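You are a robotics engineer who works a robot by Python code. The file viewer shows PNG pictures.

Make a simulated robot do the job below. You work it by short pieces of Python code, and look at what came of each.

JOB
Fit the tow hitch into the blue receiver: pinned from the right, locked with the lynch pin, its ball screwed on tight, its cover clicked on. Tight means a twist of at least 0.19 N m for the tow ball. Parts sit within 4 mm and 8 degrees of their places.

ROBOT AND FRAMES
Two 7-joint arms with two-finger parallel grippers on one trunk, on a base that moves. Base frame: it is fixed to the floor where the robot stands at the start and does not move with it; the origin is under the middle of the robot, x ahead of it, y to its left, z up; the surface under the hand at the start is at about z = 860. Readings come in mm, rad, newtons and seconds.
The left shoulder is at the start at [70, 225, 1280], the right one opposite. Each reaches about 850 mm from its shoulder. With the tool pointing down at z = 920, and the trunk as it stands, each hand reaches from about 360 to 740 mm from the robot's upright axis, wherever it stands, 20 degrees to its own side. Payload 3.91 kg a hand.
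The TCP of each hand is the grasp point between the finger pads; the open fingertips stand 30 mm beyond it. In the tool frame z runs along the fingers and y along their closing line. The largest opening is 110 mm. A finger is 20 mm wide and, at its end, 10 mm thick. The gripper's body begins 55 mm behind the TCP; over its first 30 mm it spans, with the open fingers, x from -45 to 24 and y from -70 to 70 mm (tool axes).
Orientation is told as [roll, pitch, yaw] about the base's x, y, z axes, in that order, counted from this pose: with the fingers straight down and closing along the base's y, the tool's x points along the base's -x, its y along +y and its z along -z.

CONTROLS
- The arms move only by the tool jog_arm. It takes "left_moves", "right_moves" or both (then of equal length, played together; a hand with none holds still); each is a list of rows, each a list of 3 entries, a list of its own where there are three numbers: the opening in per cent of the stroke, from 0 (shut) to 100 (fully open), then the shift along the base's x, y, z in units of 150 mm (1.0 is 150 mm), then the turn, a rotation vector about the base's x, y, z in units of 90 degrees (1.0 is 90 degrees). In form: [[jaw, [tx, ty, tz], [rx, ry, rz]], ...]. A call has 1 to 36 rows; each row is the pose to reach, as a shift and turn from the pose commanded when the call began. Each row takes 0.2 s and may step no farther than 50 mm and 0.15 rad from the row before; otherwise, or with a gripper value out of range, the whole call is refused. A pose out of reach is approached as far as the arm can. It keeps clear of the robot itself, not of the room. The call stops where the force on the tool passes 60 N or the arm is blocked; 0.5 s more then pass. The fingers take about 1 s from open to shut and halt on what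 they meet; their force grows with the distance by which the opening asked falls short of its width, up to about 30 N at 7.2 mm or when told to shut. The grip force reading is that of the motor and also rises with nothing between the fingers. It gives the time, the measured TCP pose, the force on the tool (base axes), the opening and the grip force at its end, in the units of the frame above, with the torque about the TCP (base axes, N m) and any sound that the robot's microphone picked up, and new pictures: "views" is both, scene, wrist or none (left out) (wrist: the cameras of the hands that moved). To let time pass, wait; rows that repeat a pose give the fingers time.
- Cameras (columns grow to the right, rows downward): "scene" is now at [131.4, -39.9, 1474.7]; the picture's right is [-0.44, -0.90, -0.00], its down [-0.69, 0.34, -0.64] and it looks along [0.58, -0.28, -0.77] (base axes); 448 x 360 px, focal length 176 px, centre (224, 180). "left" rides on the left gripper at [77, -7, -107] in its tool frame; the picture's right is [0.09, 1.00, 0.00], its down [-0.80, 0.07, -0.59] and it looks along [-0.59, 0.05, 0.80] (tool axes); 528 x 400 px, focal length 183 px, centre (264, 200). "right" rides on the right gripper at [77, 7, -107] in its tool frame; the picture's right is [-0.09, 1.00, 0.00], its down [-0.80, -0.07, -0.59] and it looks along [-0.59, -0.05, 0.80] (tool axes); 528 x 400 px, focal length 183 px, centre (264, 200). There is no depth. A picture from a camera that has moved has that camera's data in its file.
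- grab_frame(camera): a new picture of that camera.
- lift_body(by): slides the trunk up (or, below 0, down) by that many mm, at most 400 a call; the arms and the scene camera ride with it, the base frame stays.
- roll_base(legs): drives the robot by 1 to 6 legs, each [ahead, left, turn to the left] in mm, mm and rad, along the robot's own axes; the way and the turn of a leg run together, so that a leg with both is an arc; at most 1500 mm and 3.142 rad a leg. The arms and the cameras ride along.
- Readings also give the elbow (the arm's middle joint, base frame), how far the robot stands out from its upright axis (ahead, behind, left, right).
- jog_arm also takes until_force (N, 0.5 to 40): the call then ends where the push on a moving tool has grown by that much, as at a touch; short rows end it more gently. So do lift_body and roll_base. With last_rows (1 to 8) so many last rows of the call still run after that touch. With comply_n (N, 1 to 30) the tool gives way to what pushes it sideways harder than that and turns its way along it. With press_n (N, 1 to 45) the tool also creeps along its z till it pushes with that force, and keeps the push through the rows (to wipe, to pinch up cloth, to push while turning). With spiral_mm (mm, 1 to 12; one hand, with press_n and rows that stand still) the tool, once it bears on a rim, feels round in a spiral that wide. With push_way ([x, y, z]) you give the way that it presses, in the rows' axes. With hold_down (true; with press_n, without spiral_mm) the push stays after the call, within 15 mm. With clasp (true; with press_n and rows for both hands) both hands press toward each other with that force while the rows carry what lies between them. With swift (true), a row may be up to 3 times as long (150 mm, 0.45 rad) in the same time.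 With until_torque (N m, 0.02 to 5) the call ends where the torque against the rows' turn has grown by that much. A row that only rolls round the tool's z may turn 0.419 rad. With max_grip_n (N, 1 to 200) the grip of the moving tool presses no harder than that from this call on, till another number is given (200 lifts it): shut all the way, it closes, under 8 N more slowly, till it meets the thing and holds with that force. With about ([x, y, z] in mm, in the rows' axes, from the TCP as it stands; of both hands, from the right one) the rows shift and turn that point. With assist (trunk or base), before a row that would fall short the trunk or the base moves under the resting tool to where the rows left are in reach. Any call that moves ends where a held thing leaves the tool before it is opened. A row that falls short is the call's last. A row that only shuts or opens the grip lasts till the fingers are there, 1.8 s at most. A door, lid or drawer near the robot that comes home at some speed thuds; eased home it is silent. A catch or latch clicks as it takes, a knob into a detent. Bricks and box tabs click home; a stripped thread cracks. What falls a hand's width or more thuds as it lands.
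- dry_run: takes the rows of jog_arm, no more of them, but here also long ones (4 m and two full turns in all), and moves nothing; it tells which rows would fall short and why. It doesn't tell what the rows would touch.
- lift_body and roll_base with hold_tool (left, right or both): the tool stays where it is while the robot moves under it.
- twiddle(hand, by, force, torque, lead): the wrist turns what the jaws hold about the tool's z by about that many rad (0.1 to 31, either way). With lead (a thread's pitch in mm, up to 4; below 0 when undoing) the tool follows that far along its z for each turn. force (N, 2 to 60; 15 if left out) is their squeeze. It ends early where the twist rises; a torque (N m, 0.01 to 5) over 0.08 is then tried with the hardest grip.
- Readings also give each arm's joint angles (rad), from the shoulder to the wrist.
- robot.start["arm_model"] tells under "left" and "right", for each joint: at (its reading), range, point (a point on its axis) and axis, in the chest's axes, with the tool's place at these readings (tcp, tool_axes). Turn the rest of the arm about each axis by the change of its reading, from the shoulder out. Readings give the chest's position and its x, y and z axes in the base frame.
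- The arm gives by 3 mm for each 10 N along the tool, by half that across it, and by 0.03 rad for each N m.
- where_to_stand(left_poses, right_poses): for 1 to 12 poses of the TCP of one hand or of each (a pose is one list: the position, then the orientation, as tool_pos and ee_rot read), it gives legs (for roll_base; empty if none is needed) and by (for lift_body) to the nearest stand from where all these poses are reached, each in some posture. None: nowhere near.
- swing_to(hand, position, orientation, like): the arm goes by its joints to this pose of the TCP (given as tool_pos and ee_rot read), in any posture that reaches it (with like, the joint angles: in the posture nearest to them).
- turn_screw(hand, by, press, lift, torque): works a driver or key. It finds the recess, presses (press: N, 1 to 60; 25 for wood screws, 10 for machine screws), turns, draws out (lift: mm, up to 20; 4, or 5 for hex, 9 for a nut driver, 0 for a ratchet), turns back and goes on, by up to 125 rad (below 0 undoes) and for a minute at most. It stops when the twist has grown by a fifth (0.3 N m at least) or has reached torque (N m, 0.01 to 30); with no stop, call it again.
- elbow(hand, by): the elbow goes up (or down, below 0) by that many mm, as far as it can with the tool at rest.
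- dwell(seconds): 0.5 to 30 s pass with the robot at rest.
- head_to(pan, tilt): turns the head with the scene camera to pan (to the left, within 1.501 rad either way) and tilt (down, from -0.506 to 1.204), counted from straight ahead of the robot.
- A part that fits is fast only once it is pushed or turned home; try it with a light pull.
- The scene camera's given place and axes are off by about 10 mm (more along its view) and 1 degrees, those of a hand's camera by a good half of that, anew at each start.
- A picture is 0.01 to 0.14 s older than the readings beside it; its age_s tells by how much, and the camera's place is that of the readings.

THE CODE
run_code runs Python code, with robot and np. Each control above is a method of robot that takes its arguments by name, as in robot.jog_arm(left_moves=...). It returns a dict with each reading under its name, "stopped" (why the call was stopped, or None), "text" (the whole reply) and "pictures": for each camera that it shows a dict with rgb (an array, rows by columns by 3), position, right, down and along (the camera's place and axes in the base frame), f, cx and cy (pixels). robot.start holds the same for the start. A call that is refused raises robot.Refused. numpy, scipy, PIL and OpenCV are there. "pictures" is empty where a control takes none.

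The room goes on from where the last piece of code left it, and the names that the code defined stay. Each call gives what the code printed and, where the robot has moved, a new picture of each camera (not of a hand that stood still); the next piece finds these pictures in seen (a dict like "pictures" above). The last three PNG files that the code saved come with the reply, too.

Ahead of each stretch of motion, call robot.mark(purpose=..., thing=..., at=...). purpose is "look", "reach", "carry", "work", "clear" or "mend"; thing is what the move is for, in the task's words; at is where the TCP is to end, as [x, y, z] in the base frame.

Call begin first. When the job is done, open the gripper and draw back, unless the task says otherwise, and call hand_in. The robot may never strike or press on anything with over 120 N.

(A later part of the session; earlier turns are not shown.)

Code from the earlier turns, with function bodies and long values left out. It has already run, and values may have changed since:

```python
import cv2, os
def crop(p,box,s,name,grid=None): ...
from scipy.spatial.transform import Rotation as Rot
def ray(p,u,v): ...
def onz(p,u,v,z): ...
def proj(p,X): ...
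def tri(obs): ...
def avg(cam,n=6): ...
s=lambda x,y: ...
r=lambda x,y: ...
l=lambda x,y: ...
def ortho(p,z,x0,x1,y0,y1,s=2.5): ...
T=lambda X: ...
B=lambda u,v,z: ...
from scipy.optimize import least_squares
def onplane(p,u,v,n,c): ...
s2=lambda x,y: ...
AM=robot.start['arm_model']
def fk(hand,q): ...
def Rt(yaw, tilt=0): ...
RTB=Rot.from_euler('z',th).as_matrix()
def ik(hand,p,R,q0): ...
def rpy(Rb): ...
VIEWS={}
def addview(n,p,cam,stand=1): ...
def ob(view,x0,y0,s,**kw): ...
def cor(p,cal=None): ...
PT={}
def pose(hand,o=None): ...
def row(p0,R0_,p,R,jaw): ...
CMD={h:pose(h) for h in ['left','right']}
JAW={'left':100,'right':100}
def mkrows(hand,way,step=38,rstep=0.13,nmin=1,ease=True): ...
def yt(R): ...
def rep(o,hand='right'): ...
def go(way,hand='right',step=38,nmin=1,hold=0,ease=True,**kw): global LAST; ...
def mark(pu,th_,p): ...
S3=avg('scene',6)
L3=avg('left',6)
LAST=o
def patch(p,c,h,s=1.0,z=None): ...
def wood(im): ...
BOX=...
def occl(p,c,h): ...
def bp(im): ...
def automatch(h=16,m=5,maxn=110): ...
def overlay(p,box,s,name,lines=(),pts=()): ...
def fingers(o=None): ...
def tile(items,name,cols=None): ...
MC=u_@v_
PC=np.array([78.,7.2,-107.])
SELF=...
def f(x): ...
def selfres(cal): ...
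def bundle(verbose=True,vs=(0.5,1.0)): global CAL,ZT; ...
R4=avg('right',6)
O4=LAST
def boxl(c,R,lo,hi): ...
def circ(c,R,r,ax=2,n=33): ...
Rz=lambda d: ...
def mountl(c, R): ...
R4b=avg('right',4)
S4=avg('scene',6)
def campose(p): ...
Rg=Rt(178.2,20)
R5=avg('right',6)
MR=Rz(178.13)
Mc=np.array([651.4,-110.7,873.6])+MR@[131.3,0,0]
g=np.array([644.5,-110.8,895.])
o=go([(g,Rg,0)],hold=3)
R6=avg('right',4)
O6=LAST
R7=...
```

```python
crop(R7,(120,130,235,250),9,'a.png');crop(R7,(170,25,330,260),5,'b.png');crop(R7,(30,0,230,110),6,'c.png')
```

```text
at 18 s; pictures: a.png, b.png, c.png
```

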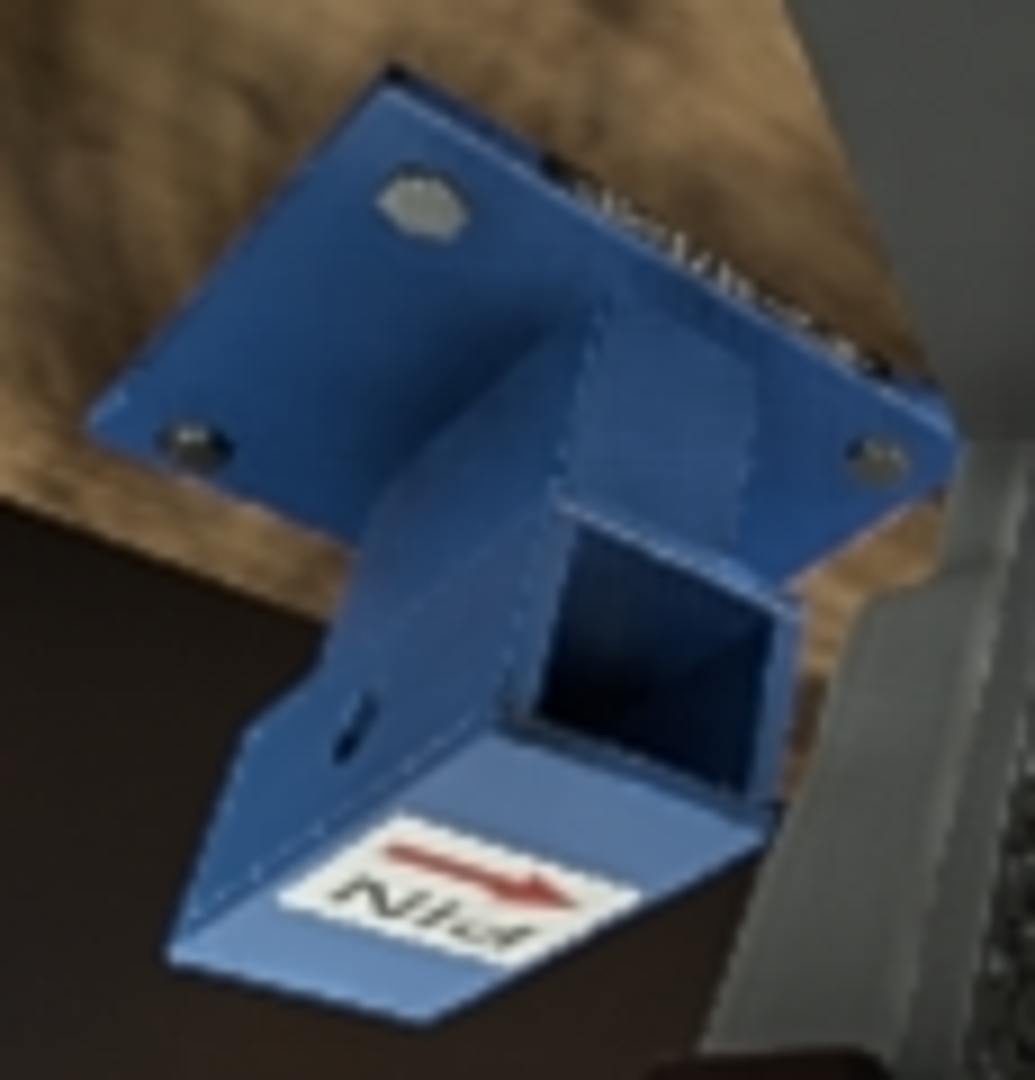

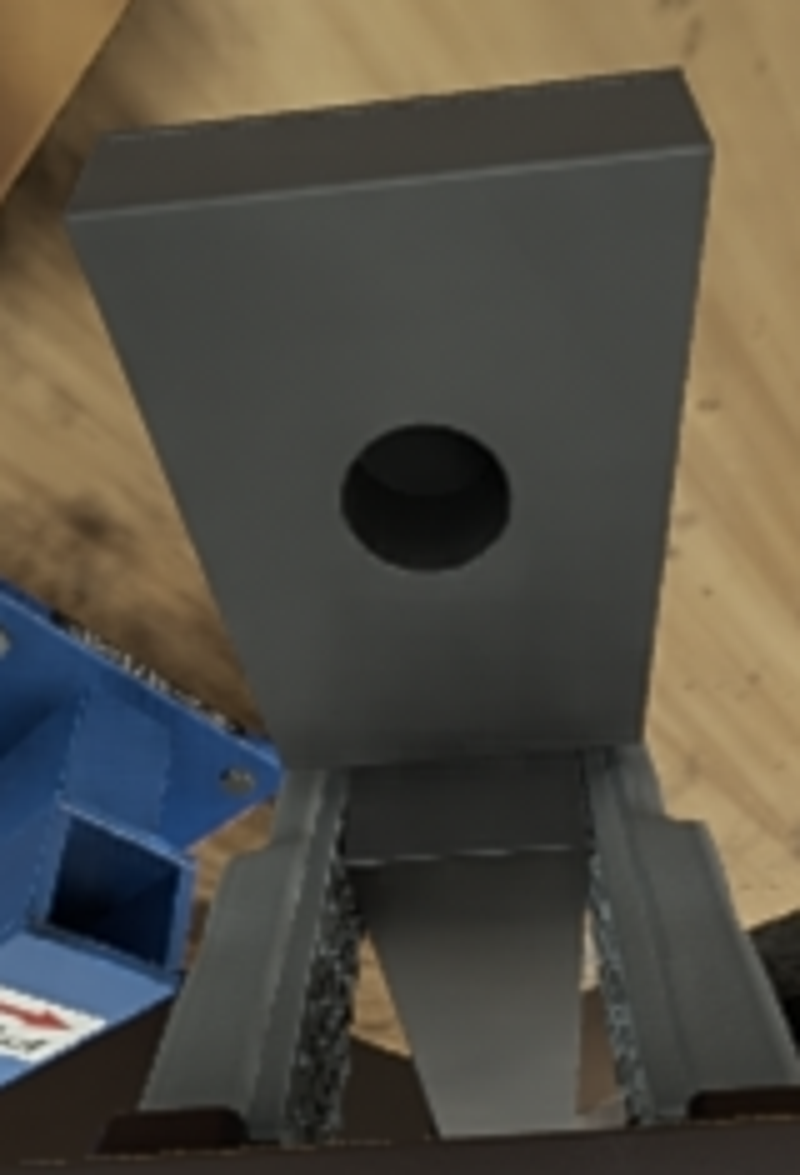

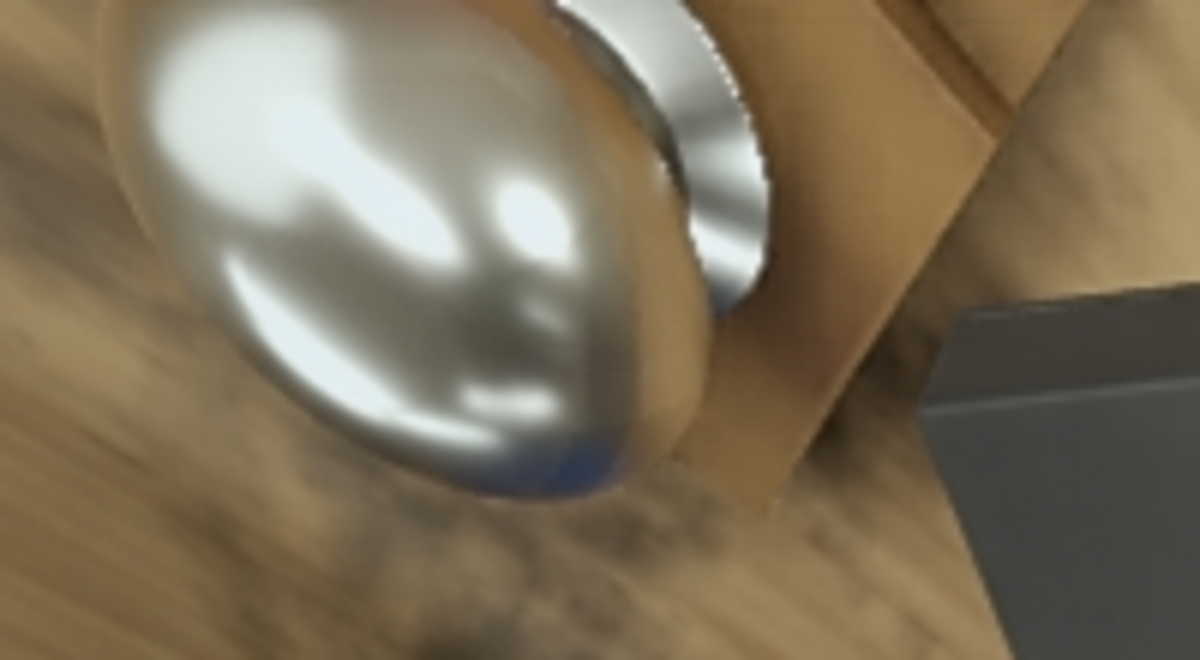

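```python
ob('R7',120,130,9,rb1=(423,209),rb2=(877,462),rb4=(192,448),rc2=(385,84),rc1=(84,433),mtr=(493,728),mtl=(773,828),mbr=(555,487),mbl=(806,604),btr=(164,966),btl=(426,1029),rhole=(356,727),lab1=(646,893),lab2=(510,969),lab3=(400,812),lab4=(270,901))
ob('S3',130,150,10,lab3=(350,347),lab4=(325,275),rc1=(438,313))
ob('R2',200,0,4,lab3=(822,796),lab4=(803,845))
ob('R1',295,135,9,rc1=(278,945))
BOX.append((510,725,-140,-85,895))
for n in ['R4b','R6']: VIEWS.pop(n,None)
bundle(False);automatch();bundle()
```

```text
scene [ 4.97 -1.14 -4.84  5.68  6.82 -1.58 -1.16  0.  ] +- [1.04 1.05 1.16 1.37 1.49 1.16 1.26 1.  ]
right [-0.79 -5.21  9.71 -6.67  3.48  5.43 -0.86  0.  ] +- [0.17 0.35 0.66 1.21 0.99 0.79 0.88 1.  ]
left [-5.73 -1.94  0.34 11.76  7.08  8.23  0.45  0.  ] +- [0.66 0.77 0.83 1.27 1.2  1.11 0.91 1.  ]
base [-0.82 -0.46  0.07 -0.26 -0.08  0.79]
w [ 0.09 -0.22 -1.49 -0.36  3.02  1.8   1.01]
L1 [ 0.04 -0.11  0.08 -0.6  -0.16  0.35]
L2 [ 0.04 -0.05 -0.08  0.6   0.24 -0.02]
L3 [-0.12 -0.   -0.01  0.26 -0.04 -0.36]
R1 [-0.13  0.15  0.09 -0.52  0.16  0.25]
R2 [ 0.52  0.46  0.16  1.02 -0.53 -0.02]
R3 [-0.01 -0.76 -0.1   1.02 -0.1  -0.35]
R7 [-0.35  0.29 -0.14  0.11  0.4   0.35]
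S1 [ 0.07 -0.06  0.02  0.12 -0.05 -0.43]
S2 [ 0.04 -0.02 -0.02  0.02 -0.02  0.09]
S3 [-0.09  0.08  0.   -0.16  0.11  0.33]
table z 858.2079161928026 0.7256957367224484 median px 0.05468632084212288 140 self 0.18433931183741947
98 {'S1': 23, 'R1': 45, 'L1': 31, 'S2': 52, 'R2': 55, 'L2': 73, 'S3': 82, 'L3': 48, 'R3': 3, 'R4': 1, 'S4': 74, 'R5': 0, 'R7': 22}
scene [ 5.59 -1.6  -4.91  5.07  6.   -1.6  -0.68  0.  ] +- [0.92 0.98 1.1  1.28 1.37 1.07 1.23 1.  ]
right [-0.93 -5.23  9.78 -6.7   4.35  5.3  -0.75  0.  ] +- [0.16 0.33 0.58 1.04 0.98 0.76 0.86 1.  ]
left [-5.82 -1.77  0.09 12.16  7.23  8.23  0.31  0.  ] +- [0.64 0.77 0.8  1.28 1.21 1.11 0.9  1.  ]
base [-0.64 -0.31  0.07 -0.18 -0.08  0.63]
w [ 0.09 -0.2  -1.   -0.6   2.57  1.55  0.98]
L1 [ 0.09 -0.05  0.11 -0.59 -0.13  0.21]
L2 [ 0.05 -0.14 -0.1   0.52  0.11 -0.02]
L3 [-0.21 -0.02 -0.02  0.23  0.08 -0.21]
R1 [-0.17  0.11  0.08 -0.27  0.16  0.25]
R2 [ 0.48  0.48  0.24  1.19 -0.35 -0.37]
R3 [-0.41 -0.36  0.02  0.93  0.51 -0.49]
R4 [ 0.42 -0.25 -0.36  0.04 -0.37  0.31]
R7 [-0.27  0.23  0.03 -0.14  0.2   0.43]
S1 [ 0.06 -0.07  0.02  0.16 -0.08 -0.23]
S2 [ 0.02 -0.02  0.    0.11 -0.08 -0.11]
S3 [-0.07  0.08 -0.03 -0.08  0.08  0.23]
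S4 [ 0.    0.02  0.03 -0.18  0.13  0.1 ]
table z 858.769292260126 0.6390581401614573 median px 0.050694638977205386 135 self 0.15048151878659155
hole [613.28 -96.53 874.78] maxres 0.21 7
cover [ 526.66 -185.66  899.8 ] maxres 0.42 6
pinhole [516.86  74.12 894.81] maxres 1.01 6
lynch [627.11 -25.06 929.56] maxres 1.07 6
bolt1 [ 650.01 -211.46  924.76] maxres 0.86 6
bolt2 [ 711.14 -210.34  922.55] maxres 0.43 6
knot1 [864.42 -52.27 859.63] maxres 0.31 5
knot2 [ 721.74 -156.03  859.29] maxres 0.26 6
rc2 [732.4  127.14 864.98] maxres 1.46 7
gh1 [ 513.13 -273.37  898.23] maxres 0.22 5
gh2 [ 779.57 -269.72  902.63] maxres 0.31 6
rb1 [746.31 141.43 870.34] maxres 0.39 6
rb2 [745.11 231.01 869.71] maxres 0.35 5
mtr [726.84 165.16 964.63] maxres 1.09 4
mtl [725.53 207.91 964.15] maxres 1.82 5
mbr [727.26 164.91 923.62] maxres 0.31 3
rhole [775.95 164.9  944.53] maxres 0.2 3
p1 [640.31 -71.87 875.37] maxres 0.25 3
p2 [ 640.91 -120.6   873.8 ] maxres 0.2 3
p3 [ 573.44 -121.99  874.87] maxres 0.1 2
p4 [572.19 -71.47 872.56] maxres 0.78 3
s1 [572.58 -81.32 890.6 ] maxres 0.25 3
s2 [ 572.92 -112.81  890.14] maxres 0.27 3
s3 [ 441.94 -114.72  890.17] maxres 0.1 2
s4 [441.69 -82.74 890.16] maxres 0.37 2
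rb3 [835.56 232.03 868.43] maxres 0.16 3
mbl [725.82 208.13 923.4 ] maxres 0.53 3
btl [831.56 210.12 966.56] maxres 0.2 3
rc3 [729.55 247.24 865.44] maxres 0.89 3
rc4 [850.74 247.36 864.92] maxres 0.34 2
lab1 [755.51 205.89 965.53] maxres 0.57 4
lab2 [795.91 206.91 966.69] maxres 0.65 4
rb4 [838.73 143.01 867.69] maxres 0.59 4
btr [833.37 166.63 966.71] maxres 0.46 2
rc1 [850.35 128.1  866.46] maxres 0.35 3
lab3 [755.56 167.16 965.97] maxres 0.53 3
lab4 [794.83 167.01 967.41] maxres 0.47 3
at 18 s; pictures: none, as the robot has not moved
```

```python
RC=np.array([726.2,186.6,944.6]);RR=Rz(0.78)
def recl(c=None,R=None,w=22.2,wi=17.2):
    c=RC if c is None else c;R=RR if R is None else R
    return boxl(c,R,(0,-w,-w),(106,w,w))+boxl(c,R,(0,-wi,-wi),(0,wi,wi))+[circ(c+R@[50,s*w,0],R,7,1) for s in(1,-1)]
overlay(R7,(130,170,220,250),12,'a.png',recl());overlay(L3,(0,25,80,130),11,'b.png',recl())
# mount pose in the tool frame
uvm=np.array([(67,216),(713,149),(642,744),(284,772),(344,866),(592,849),(101,139),(682,67),(426,497)])/5+[170,25]
edge=np.array([(440,1137),(395,1005),(574,1125),(582,985)])/5+[170,25]
cs=cor(SELF)
pr,Rr=pose('right',O6);MRt0=Rr.T@MR;Mct0=Rr.T@(Mc-pr)
def mod(x):
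    Lp,wp,hh,hx=x[6:10]
    return np.array([[-131-Lp,-wp,hh],[-131-Lp,wp,hh],[-131,wp,hh],[-131,-wp,hh],[-131,-16,16],[-131,16,16],[-131-Lp,-wp,-16],[-131-Lp,wp,-16],[-131-hx,0,hh]])
def f(x):
    R=MRt0@Rot.from_rotvec(x[3:6]).as_matrix();r_=list((proj(cs,x[:3]+mod(x)@R.T)-uvm).ravel())
    for q,s in zip(edge,(-1,-1,1,1)):
        a,b=proj(cs,x[:3]+np.array([[-131,16*s,16],[0,16*s,16]])@R.T);d=(b-a)/np.linalg.norm(b-a);r_.append(d[0]*(q-a)[1]-d[1]*(q-a)[0])
    return np.r_[np.array(r_)/.3,(x[6:]-[68,25,0,41])/[1,.3,.5,2]]
s_=least_squares(f,np.r_[Mct0,0,0,0,68,25,0,41]);print(Mct0,s_.x,np.degrees(s_.x[3:6]),s_.fun,np.sqrt(np.diag(np.linalg.inv(s_.jac.T@s_.jac))))
Mct=s_.x[:3];MRt=MRt0@Rot.from_rotvec(s_.x[3:6]).as_matrix()
print('on table',pr+Rr@Mct,pr+Rr@(Mct+MRt@[-131,0,0]),Rot.from_matrix(Rr@MRt).as_euler('ZYX',degrees=True))
a=cv2.cvtColor(R6['rgb'],cv2.COLOR_RGB2GRAY).astype(np.float32);b=cv2.cvtColor(R7['rgb'],cv2.COLOR_RGB2GRAY).astype(np.float32)
for nm,(y0,y1,x0,x1) in {'edge':(36,52,225,245),'hole':(102,118,252,258)}.items():
    for im in(a,b):
        g_=abs(np.diff(im[y0:y1,x0:x1].mean(1)))**2;print(nm,(g_@np.arange(len(g_)))/g_.sum())
```

```text
[-110.38   -0.04   62.09] [-109.31   -0.15   61.23    0.      0.01    0.     68.28   24.87   -0.54   41.18] [0.21 0.46 0.06] [-0.82  1.35  0.84 -1.44 -0.01 -0.15  0.89  0.15 -0.29  0.27 -1.14 -0.68  0.39 -1.84 -0.62  2.18  0.57 -0.07  0.72 -0.91  0.39  0.35  0.28 -0.43 -1.08  0.09] [0.39 0.23 0.66 0.   0.   0.   0.36 0.13 0.18 0.31]
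on table [ 521.47 -106.34  874.03] [ 652.4  -110.48  875.07] [178.19   0.46   0.21]
edge 8.705102756200317
edge 9.558569799562392
hole 7.069608874664054
hole 7.0746099737872274
at 18 s; pictures: a.png, b.png
```

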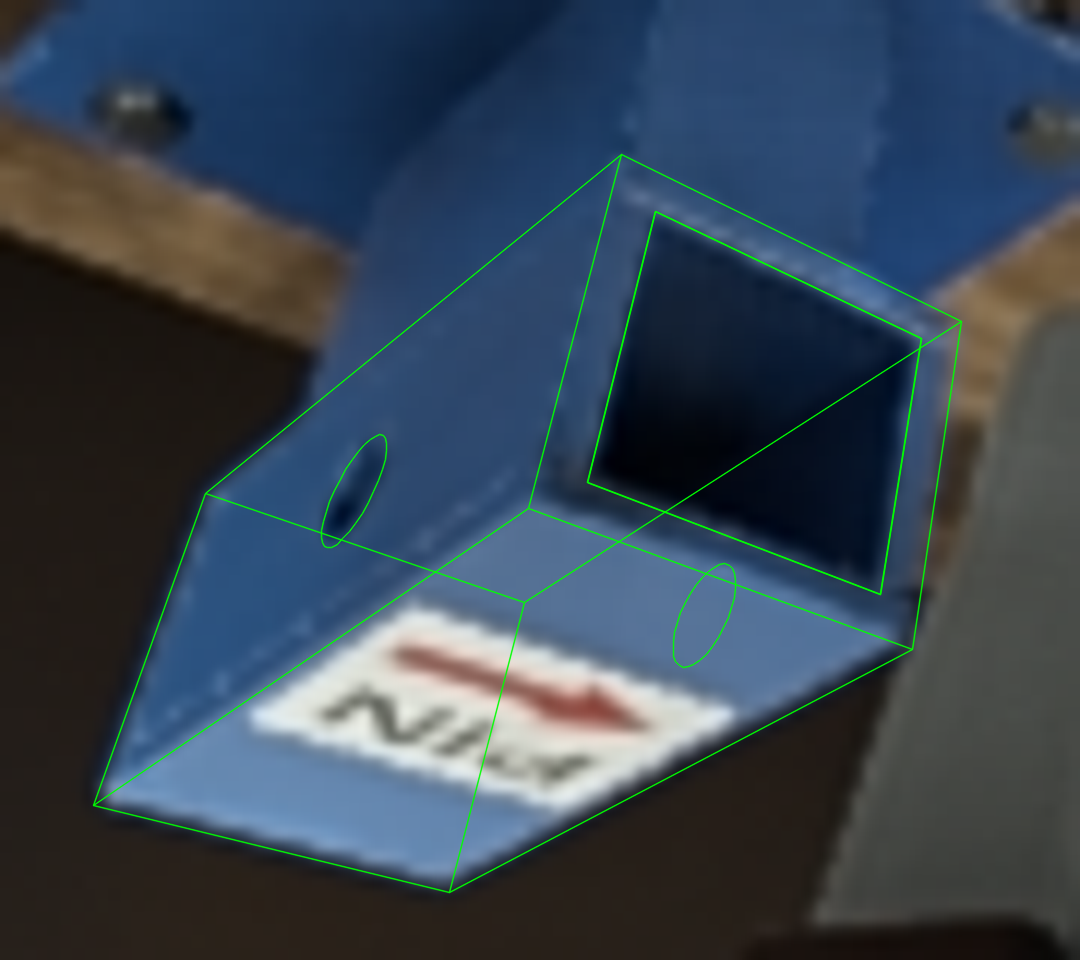

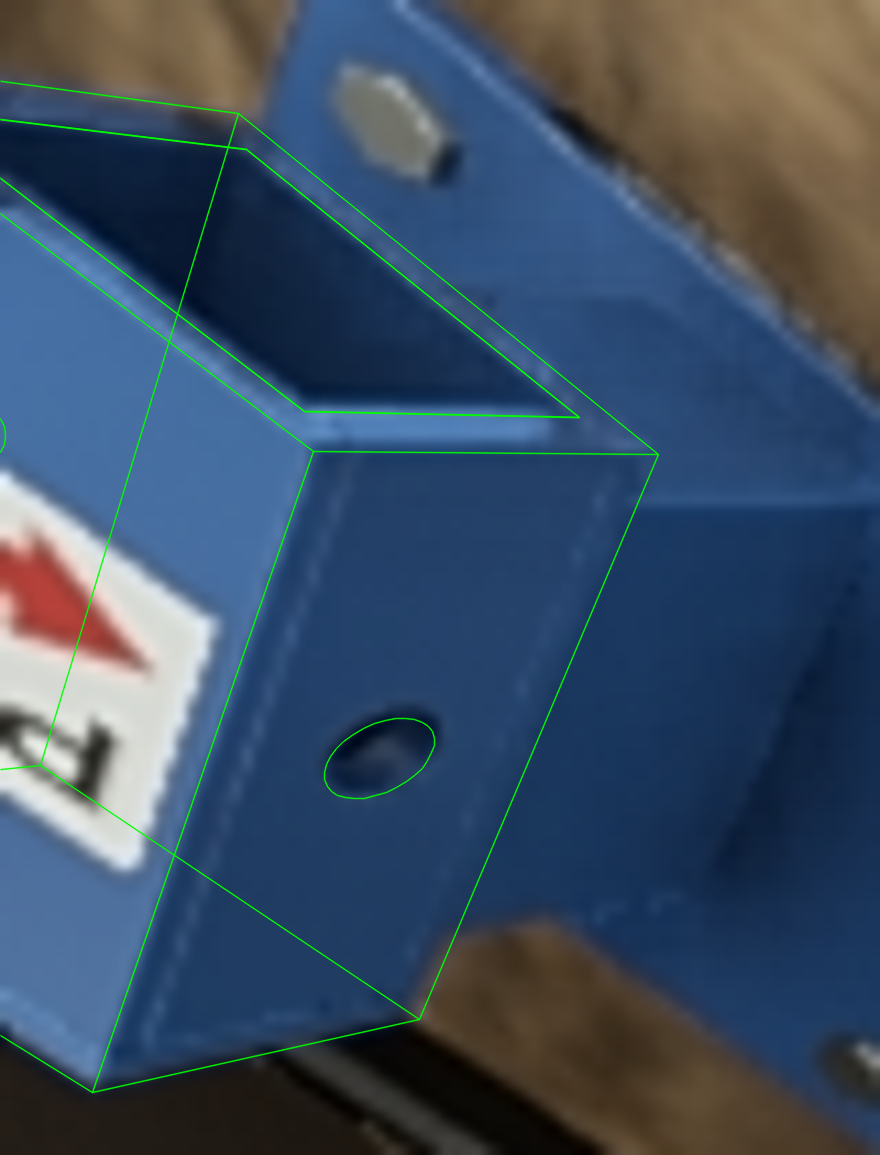

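```python
root=Mct+MRt@[-131,0,0];MRt=MRt0@Rot.from_rotvec(np.radians([0.1,0.2,0.06])).as_matrix();Mct=root+MRt@[131,0,0]
Rin=RR@MRt.T;print(yt(Rin))
tcp_at=lambda d,dy=0,dz=0:RC+RR@[d,dy,dz]-Rin@Mct
g=tcp_at(-6);print(g)
print(robot.dry_run(right_moves=[row(*CMD['right'],tcp_at(d),Rin,0) for d in(-6,100)])['text'])
mark('carry','tow hitch',g)
go([((583,183,978),Rt(14,20),0),(g,Rin,0)])
R8=avg('right',6);addview('R8',R8,'right');L8=avg('left',8);addview('L8',L8,'left');S8=avg('scene',8);addview('S8',S8,'scene');O8=LAST
def held(o=None):
    p,R=pose('right',o);return p+R@Mct,R@MRt
print((held()[0]-RC)@RR,(campose(R8)[0]+campose(R8)[1]@Mct-RC)@RR)
overlay(L8,(0,0,100,100),11,'a.png',recl()+mountl(*held()));crop(L8,(0,0,100,100),11,'b.png');overlay(S8,(135,160,205,235),13,'c.png',recl()+mountl(*held()))
```

```text
[ 0.88 20.43  0.06]
[596.4  184.7  963.25]
right hand would fall short: row 1 (row 1: joint 5, 7 at its end (1 is at the shoulder); short by 5.0 mm and 0.087 rad; another posture of the arm reaches the last pose; with assist the robot looks for a place from which the rows are in reach)
t 20.6 stop None | p [589.85 183.08 970.9 ] yaw,tilt,roll [ 7.8  19.88  0.23] F [  1.05  -0.26 -10.8 ] M [-0.01  0.31  0.03] gap 31.9 grip 29.5 q [1.461, 0.356, -1.648, 1.969, -1.459, -0.489, 3.021]
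    right hand out of reach, approached as far as the arm can : row 7 (row 7: joint 5, 7 at its end (1 is at the shoulder); short by 3.0 mm and 0.052 rad)
    right joints allow a turn about the tool's z of : [0.0, -6.283]
[-13.69  13.54   6.47] [-14.2   13.32   6.92]
at 21 s; pictures: scene, right, a.png, b.png, c.png
```

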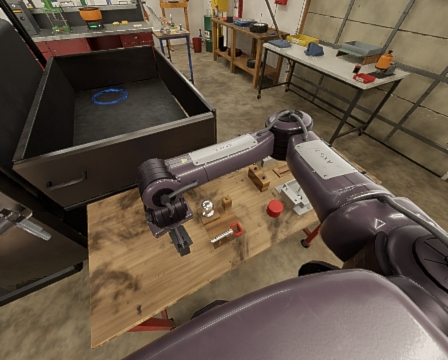

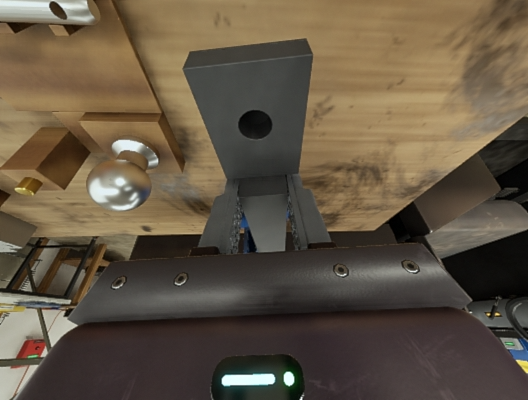

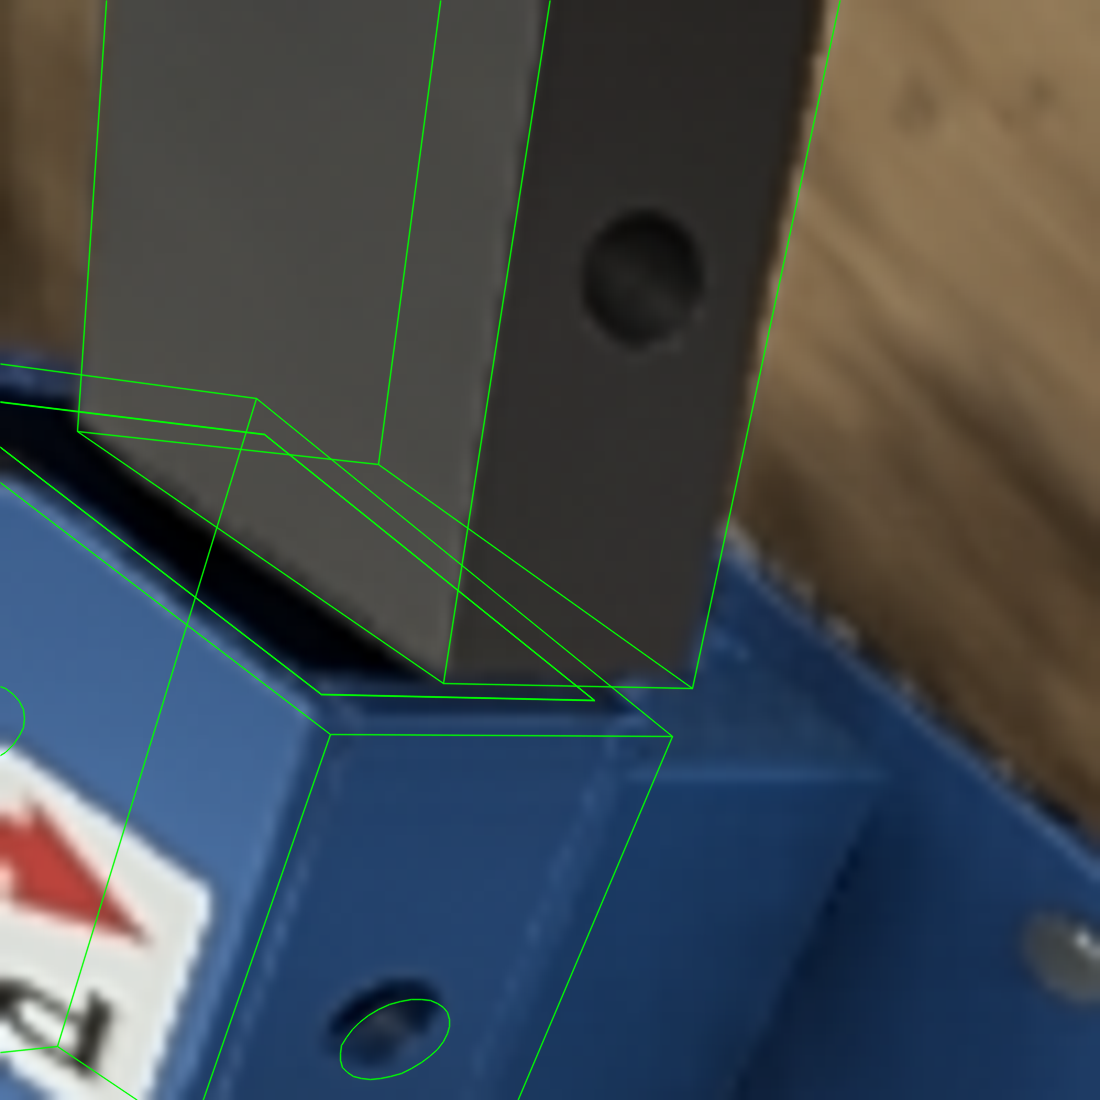

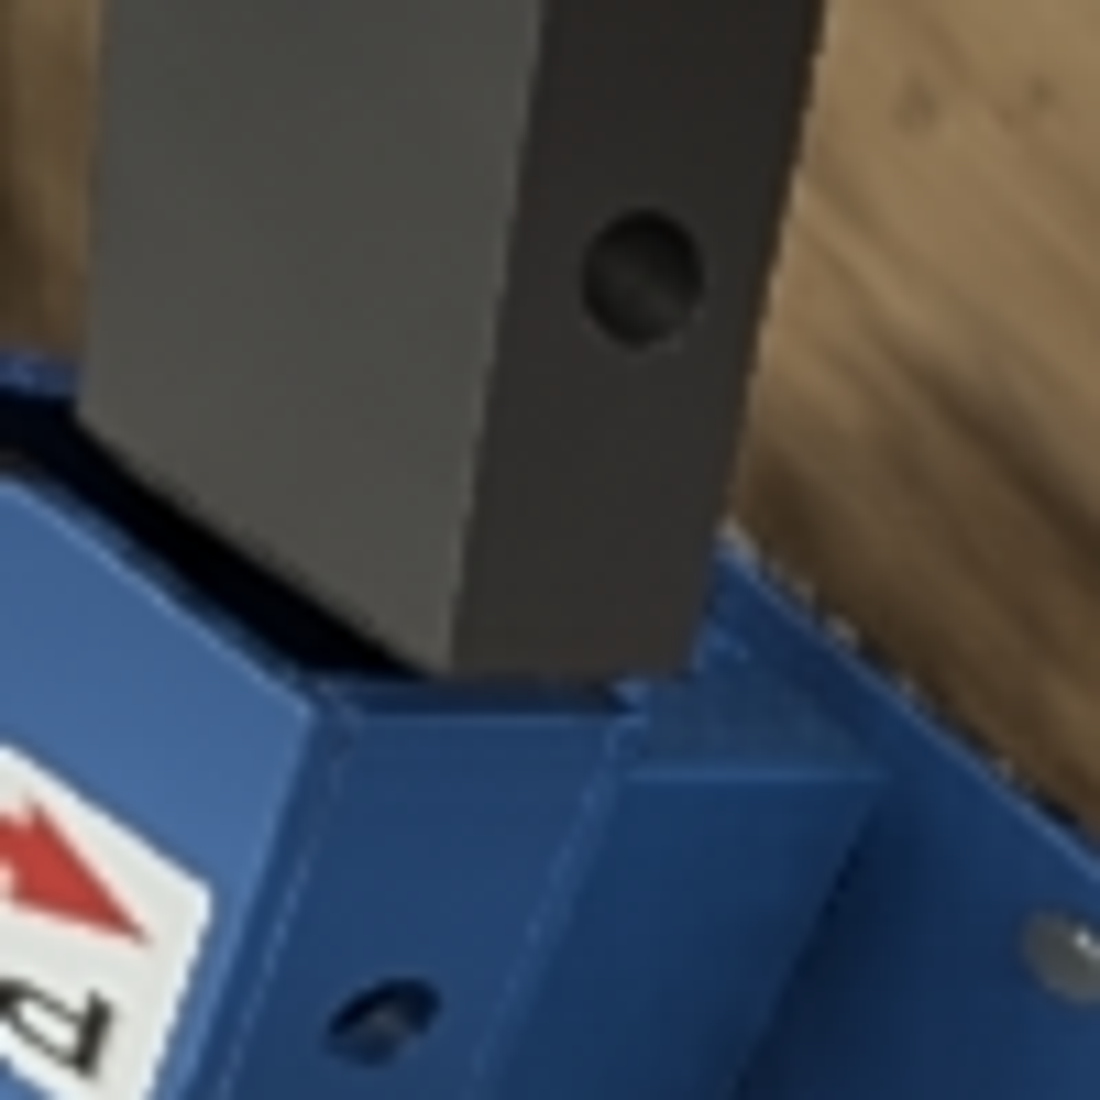

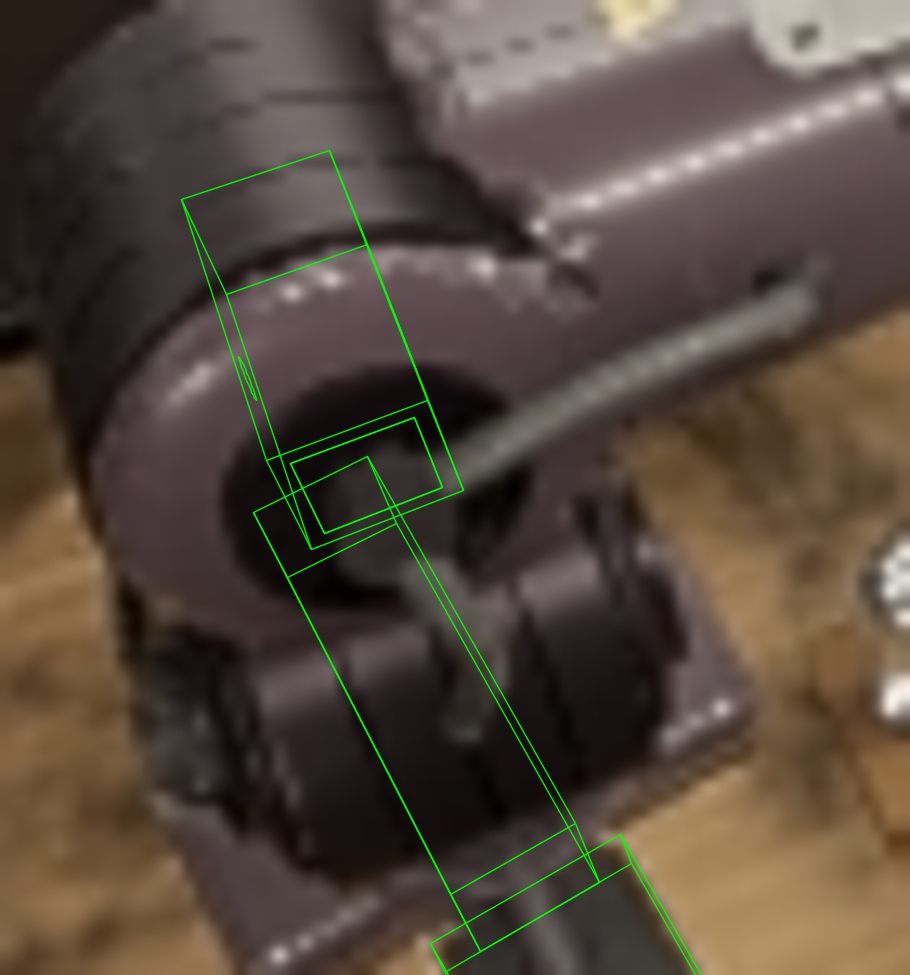

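```python
from scipy.optimize import minimize
def best(hand,p,R,q0):
    rg=np.array(AM[hand]['range'])
    def eq(x):
        a,b,_=fk(hand,x[:7]);return np.r_[(a-p)/300,Rot.from_matrix(b@R.T).as_rotvec()]
    s=minimize(lambda x:-x[7],np.r_[q0,0],constraints=[{'type':'eq','fun':eq},{'type':'ineq','fun':lambda x:np.r_[x[:7]-rg[:,0]-x[7],rg[:,1]-x[:7]-x[7]]}],method='SLSQP')
    return s.x[:7],round(s.x[7],3),round(abs(eq(s.x)).max(),3)
q=np.array(LAST['right_joint angles']);st=T(np.array(LAST['chest position']));print(st,LAST['trunk travel left (down, up)'])
for d in [(0,0,0),(0,0,50),(0,0,80),(0,0,120),(0,50,0),(-40,40,0)]:
    print(d,best('right',tcp_at(-6)-st-d,Rin,q))
for dz in(0,80):
    for n,p,y,t in [('pin in',(776,135,962),90,20),('lynch in',(775,228,985),90,0),('lynch in',(775,228,985),0,0),('ball',(650,186,1010),60,0)]:
        print(dz,n,best('right',np.array(p)-st-[0,0,dz],Rt(y,t),np.array([1.6,.1,-2,1,-1,.5,1.5])))
```

```text
[ 175.67  200.36 1278.8 ] [-775.0, 165.0]
(0, 0, 0) (array([ 1.34,  0.33, -1.55,  1.9 , -1.58, -0.58,  3.12]), np.float64(-0.117), np.float64(0.0))
(0, 0, 50) (array([ 1.22,  0.34, -1.59,  1.83, -1.47, -0.7 ,  3.01]), np.float64(-0.006), np.float64(0.0))
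(0, 0, 80) (array([ 1.16,  0.35, -1.61,  1.77, -1.39, -0.76,  2.92]), np.float64(0.081), np.float64(0.0))
(0, 0, 120) (array([ 1.08,  0.35, -1.63,  1.7 , -1.25, -0.82,  2.78]), np.float64(0.219), np.float64(0.0))
(0, 50, 0) (array([ 1.37,  0.51, -1.58,  2.02, -1.51, -0.56,  3.05]), np.float64(-0.045), np.float64(0.0))
(-40, 40, 0) (array([ 1.45,  0.47, -1.65,  1.88, -1.4 , -0.49,  2.94]), np.float64(0.064), np.float64(0.0))
0 pin in (array([ 1.67,  0.31, -2.03,  1.12, -0.93,  0.49,  0.94]), np.float64(0.536), np.float64(0.0))
0 lynch in (array([ 1.75, -0.27, -2.35,  0.72, -1.09,  0.72,  1.1 ]), np.float64(0.13), np.float64(0.0))
0 lynch in (array([ 1.75, -0.27, -2.35,  0.72, -1.09,  0.72,  2.67]), np.float64(0.13), np.float64(0.0))
0 ball (array([ 1.99,  0.14, -2.14,  1.61, -1.04,  0.4 ,  1.98]), np.float64(0.423), np.float64(0.0))
80 pin in (array([ 1.47,  0.26, -1.99,  0.95, -0.89,  0.42,  0.83]), np.float64(0.575), np.float64(0.0))
80 lynch in (array([ 1.57, -0.33, -2.5 ,  0.59, -0.93,  0.73,  1.17]), np.float64(0.07), np.float64(0.0))
80 lynch in (array([ 1.57, -0.33, -2.5 ,  0.59, -0.93,  0.73,  2.74]), np.float64(0.07), np.float64(0.0))
80 ball (array([ 1.77,  0.12, -2.14,  1.51, -1.04,  0.23,  1.92]), np.float64(0.428), np.float64(0.0))
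at 21 s; pictures: none, as the robot has not moved
```

```python
g=tcp_at(-5)
mark('mend','tow hitch',g)
o=robot.lift_body(by=110,hold_tool='both');LAST=o;rep(o);rep(o,'left');CMD['right']=pose('right');CMD['left']=pose('left')
d_=robot.dry_run(right_moves=[row(*CMD['right'],tcp_at(d),Rin,0) for d in(-5,100)])['text'];print(d_)
if 'every row' in d_:
    mark('carry','tow hitch',g)
    go([(g,Rin,0)],nmin=3)
    R9=avg('right',6);addview('R9',R9,'right');L9=avg('left',10);addview('L9',L9,'left');O9=LAST
    print((held()[0]-RC)@RR,(campose(R9)[0]+campose(R9)[1]@Mct-RC)@RR)
    overlay(L9,(0,0,100,100),11,'a.png',recl()+mountl(*held()));crop(L9,(0,0,100,100),11,'b.png');overlay(R9,(220,170,320,260),11,'c.png',recl()+mountl(*held()))
```

```text
t 22.9 stop None | p [590.05 182.84 970.2 ] yaw,tilt,roll [ 7.8  19.88  0.23] F [ -0.14   0.38 -11.4 ] M [0.01 0.32 0.  ] gap 31.9 grip 29.9 q [1.279, 0.347, -1.813, 1.798, -1.169, -0.677, 2.798]
t 22.9 stop None | p [ 550.29  461.65 1149.1 ] yaw,tilt,roll [45.1  -0.11  0.23] F [ 0.13 -0.06  0.  ] M [ 0.02 -0.    0.01] gap 110.1 grip 0.1 q [2.447, 0.993, -2.494, 2.248, -1.192, 0.251, -2.824]
every row is in reach
t 23.7 stop None | p [596.06 185.34 962.7 ] yaw,tilt,roll [ 0.81 20.74 -0.11] F [ -0.19   1.1  -11.4 ] M [-0.03  0.34  0.04] gap 31.9 grip 29.8 q [1.25, 0.3, -1.798, 1.737, -1.216, -0.717, 2.925]
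    right joints allow a turn about the tool's z of : [3.665, -6.283]
[-6.24  0.3   0.13] [-6.09 -0.29  2.28]
at 24 s; pictures: scene, right, a.png, b.png, c.png
```

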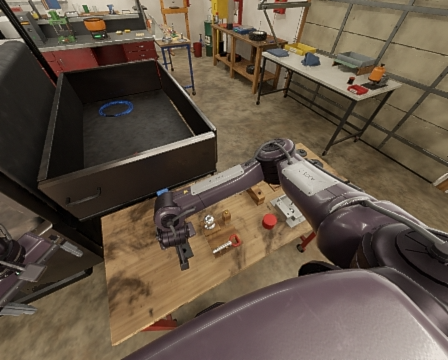

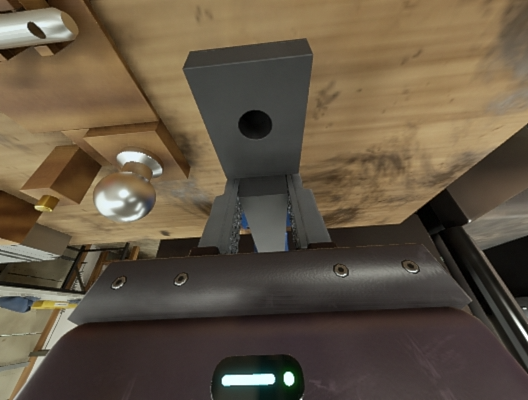

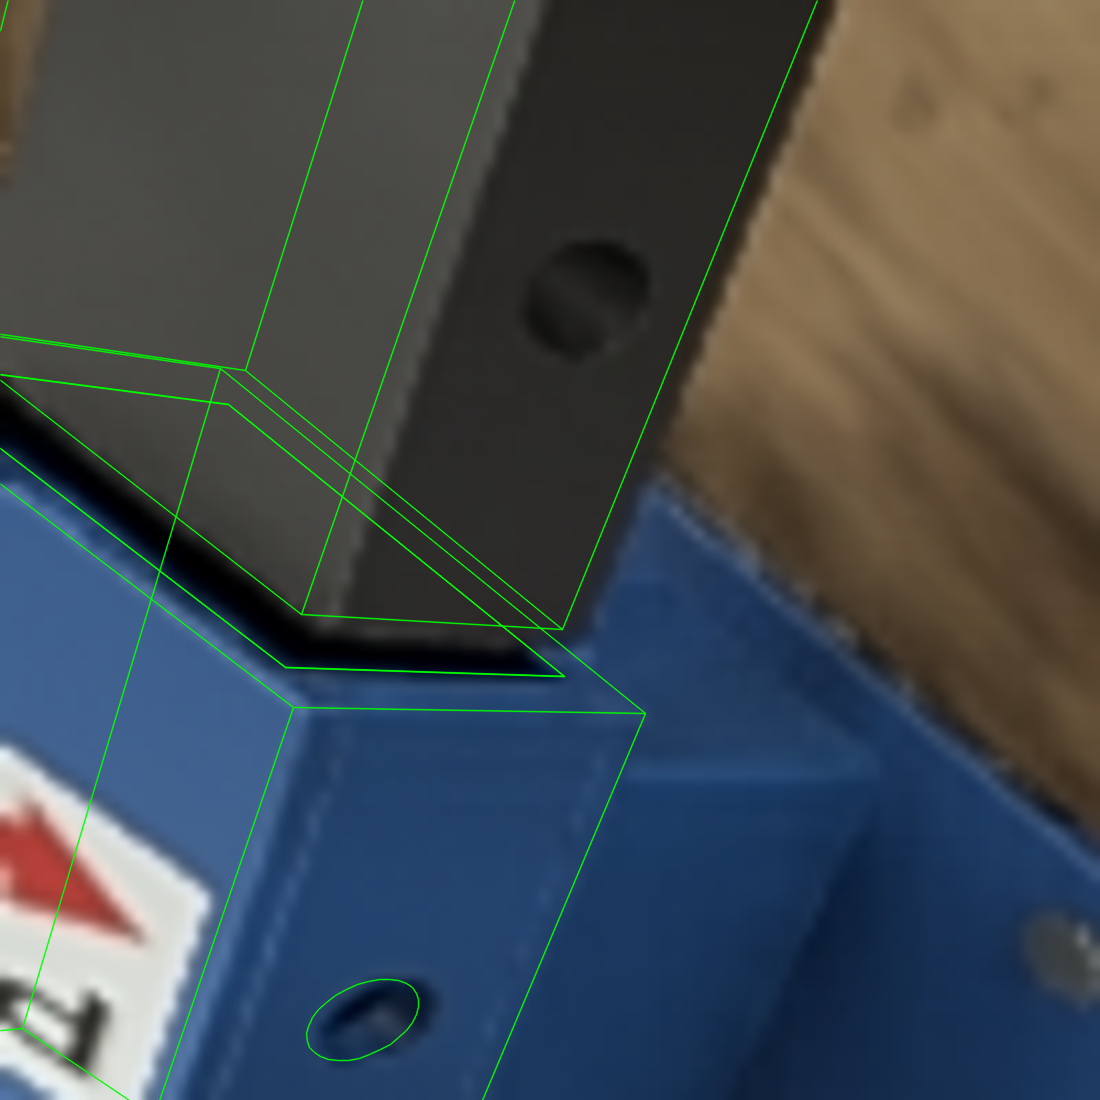

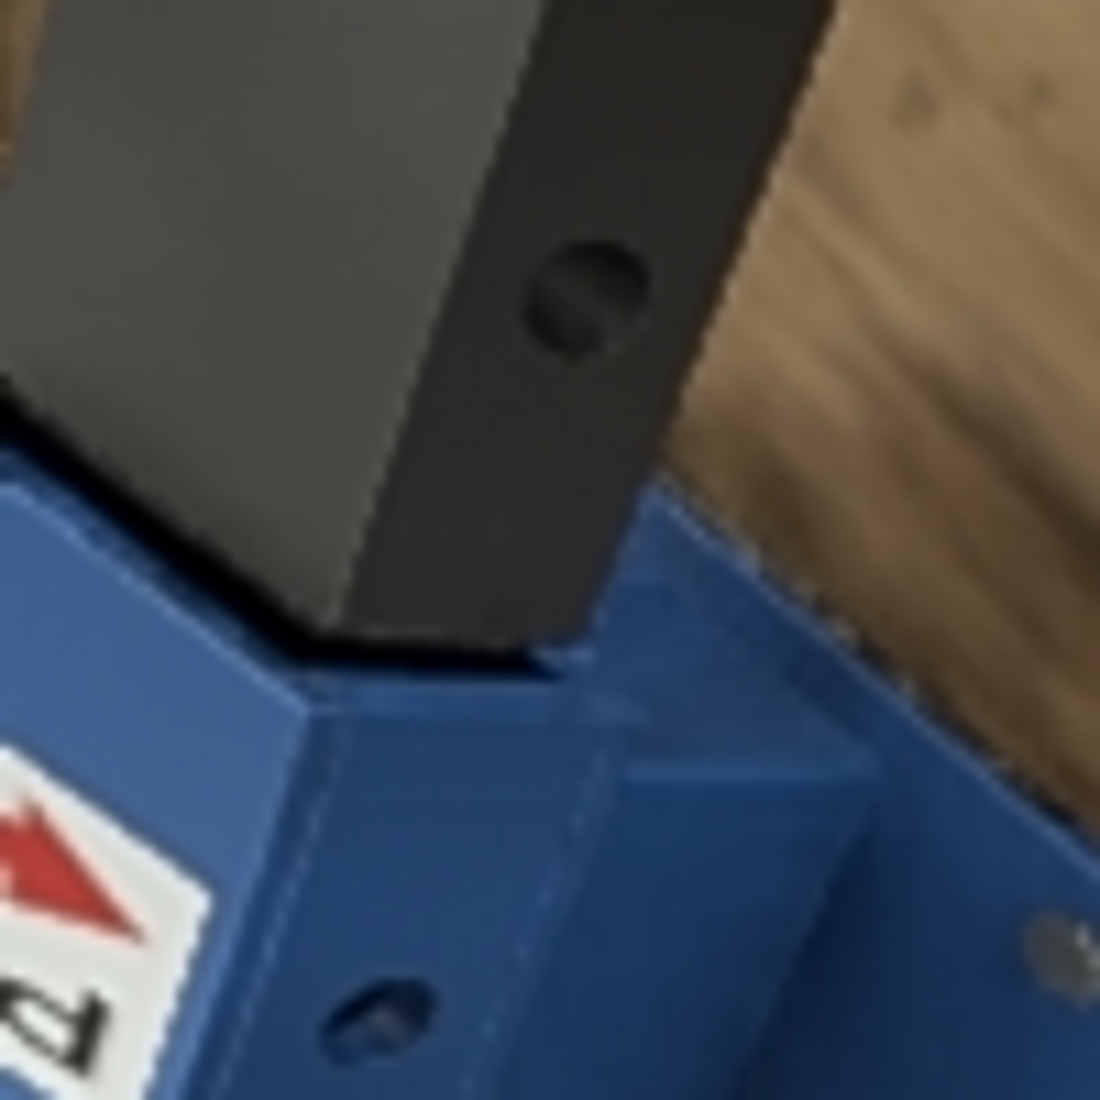

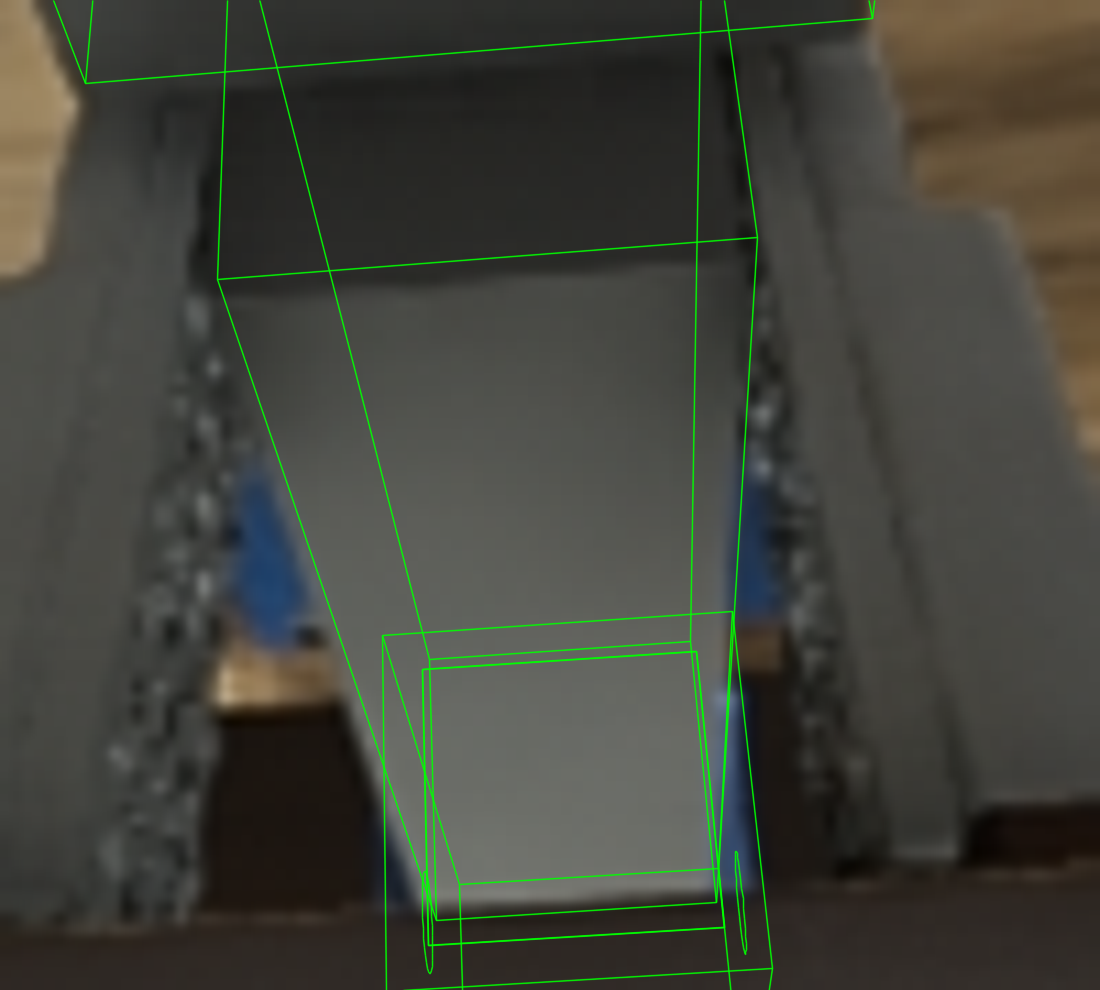

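```python
c=cor(L9);nV=RTB@RR[:,1]
def side(c,x,y,dv): return (T(onplane(c,x,y,nV,B(*RC)@nV+dv))-RC)@RR
for w in(21.5,22):
    print(w,'rec hole',side(c,380/11,1022/11,w),'top corner',side(c,308/11,714/11,w),'bottom',side(c,648/11,720/11,w))
print('shank hole',side(c,587/11,299/11,16),'top',side(c,337/11,640/11,16),'bot',side(c,585/11,650/11,16),'top far',side(c,545/11,0,16),'bot far',side(c,838/11,0,16))
print('inner left edge',side(c,330/11,674/11,17),side(c,560/11,680/11,17))
crop(R9,(240,225,300,260),20,'a.png')
```

```text
21.5 rec hole [51.68 21.5  -3.57] top corner [ 1.67 21.5  19.29] bottom [  1.8   21.5  -24.32]
22 rec hole [50.98 22.   -2.76] top corner [ 1.1  22.   20.04] bottom [  1.23  22.   -23.46]
shank hole [-50.21  16.    -3.81] top [-2.69 16.   10.63] bot [ -2.86  16.   -20.6 ] top far [-80.99  16.    11.91] bot far [-91.14  16.   -19.63]
inner left edge [ 1.   17.   11.61] [  0.82  17.   -17.16]
at 24 s; pictures: a.png
```

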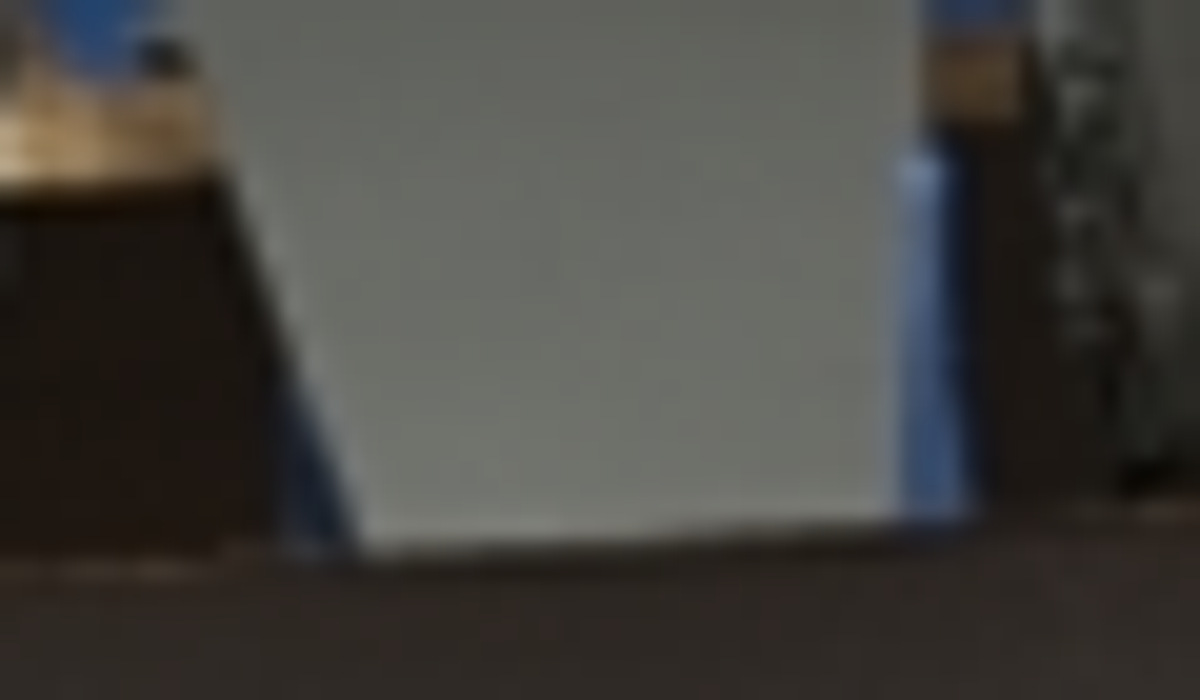

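```python
def golist(pl,R,jaw,hand='right',**kw):
    global LAST
    o=robot.jog_arm(**{hand+'_moves':[row(*CMD[hand],p,R,jaw) for p in pl]},**kw);LAST=o;JAW[hand]=jaw
    CMD[hand]=(np.array(pl[-1],float),R)
    if o['stopped'] or any(k in kw for k in ['press_n','comply_n']): CMD[hand]=pose(hand)
    rep(o,hand);return o
mark('work','tow hitch',tcp_at(95,-.3,2.3))
o=golist([tcp_at(d,-.3,2.3) for d in[-4,-3,-1.8,-.6,.6,1.8,3,4.5,7,11,15,20,25,30,35,40]],Rin,0,until_force=7)
print((held()[0]-RC)@RR)
L10=avg('left',6);addview('L10',L10,'left');crop(L10,(0,0,100,100),9,'a.png')
```

```text
t 27.3 stop None | p [642.16 186.16 965.  ] yaw,tilt,roll [ 1.04 20.8  -0.06] F [  0.72   0.37 -10.3 ] M [-0.04  0.36 -0.04] gap 31.9 grip 29.9 q [1.274, 0.29, -1.784, 1.604, -1.148, -0.642, 2.786]
    right joints allow a turn about the tool's z of : [3.491, -6.283]
[39.89  1.05  2.55]
at 27 s; pictures: scene, right, a.png
```

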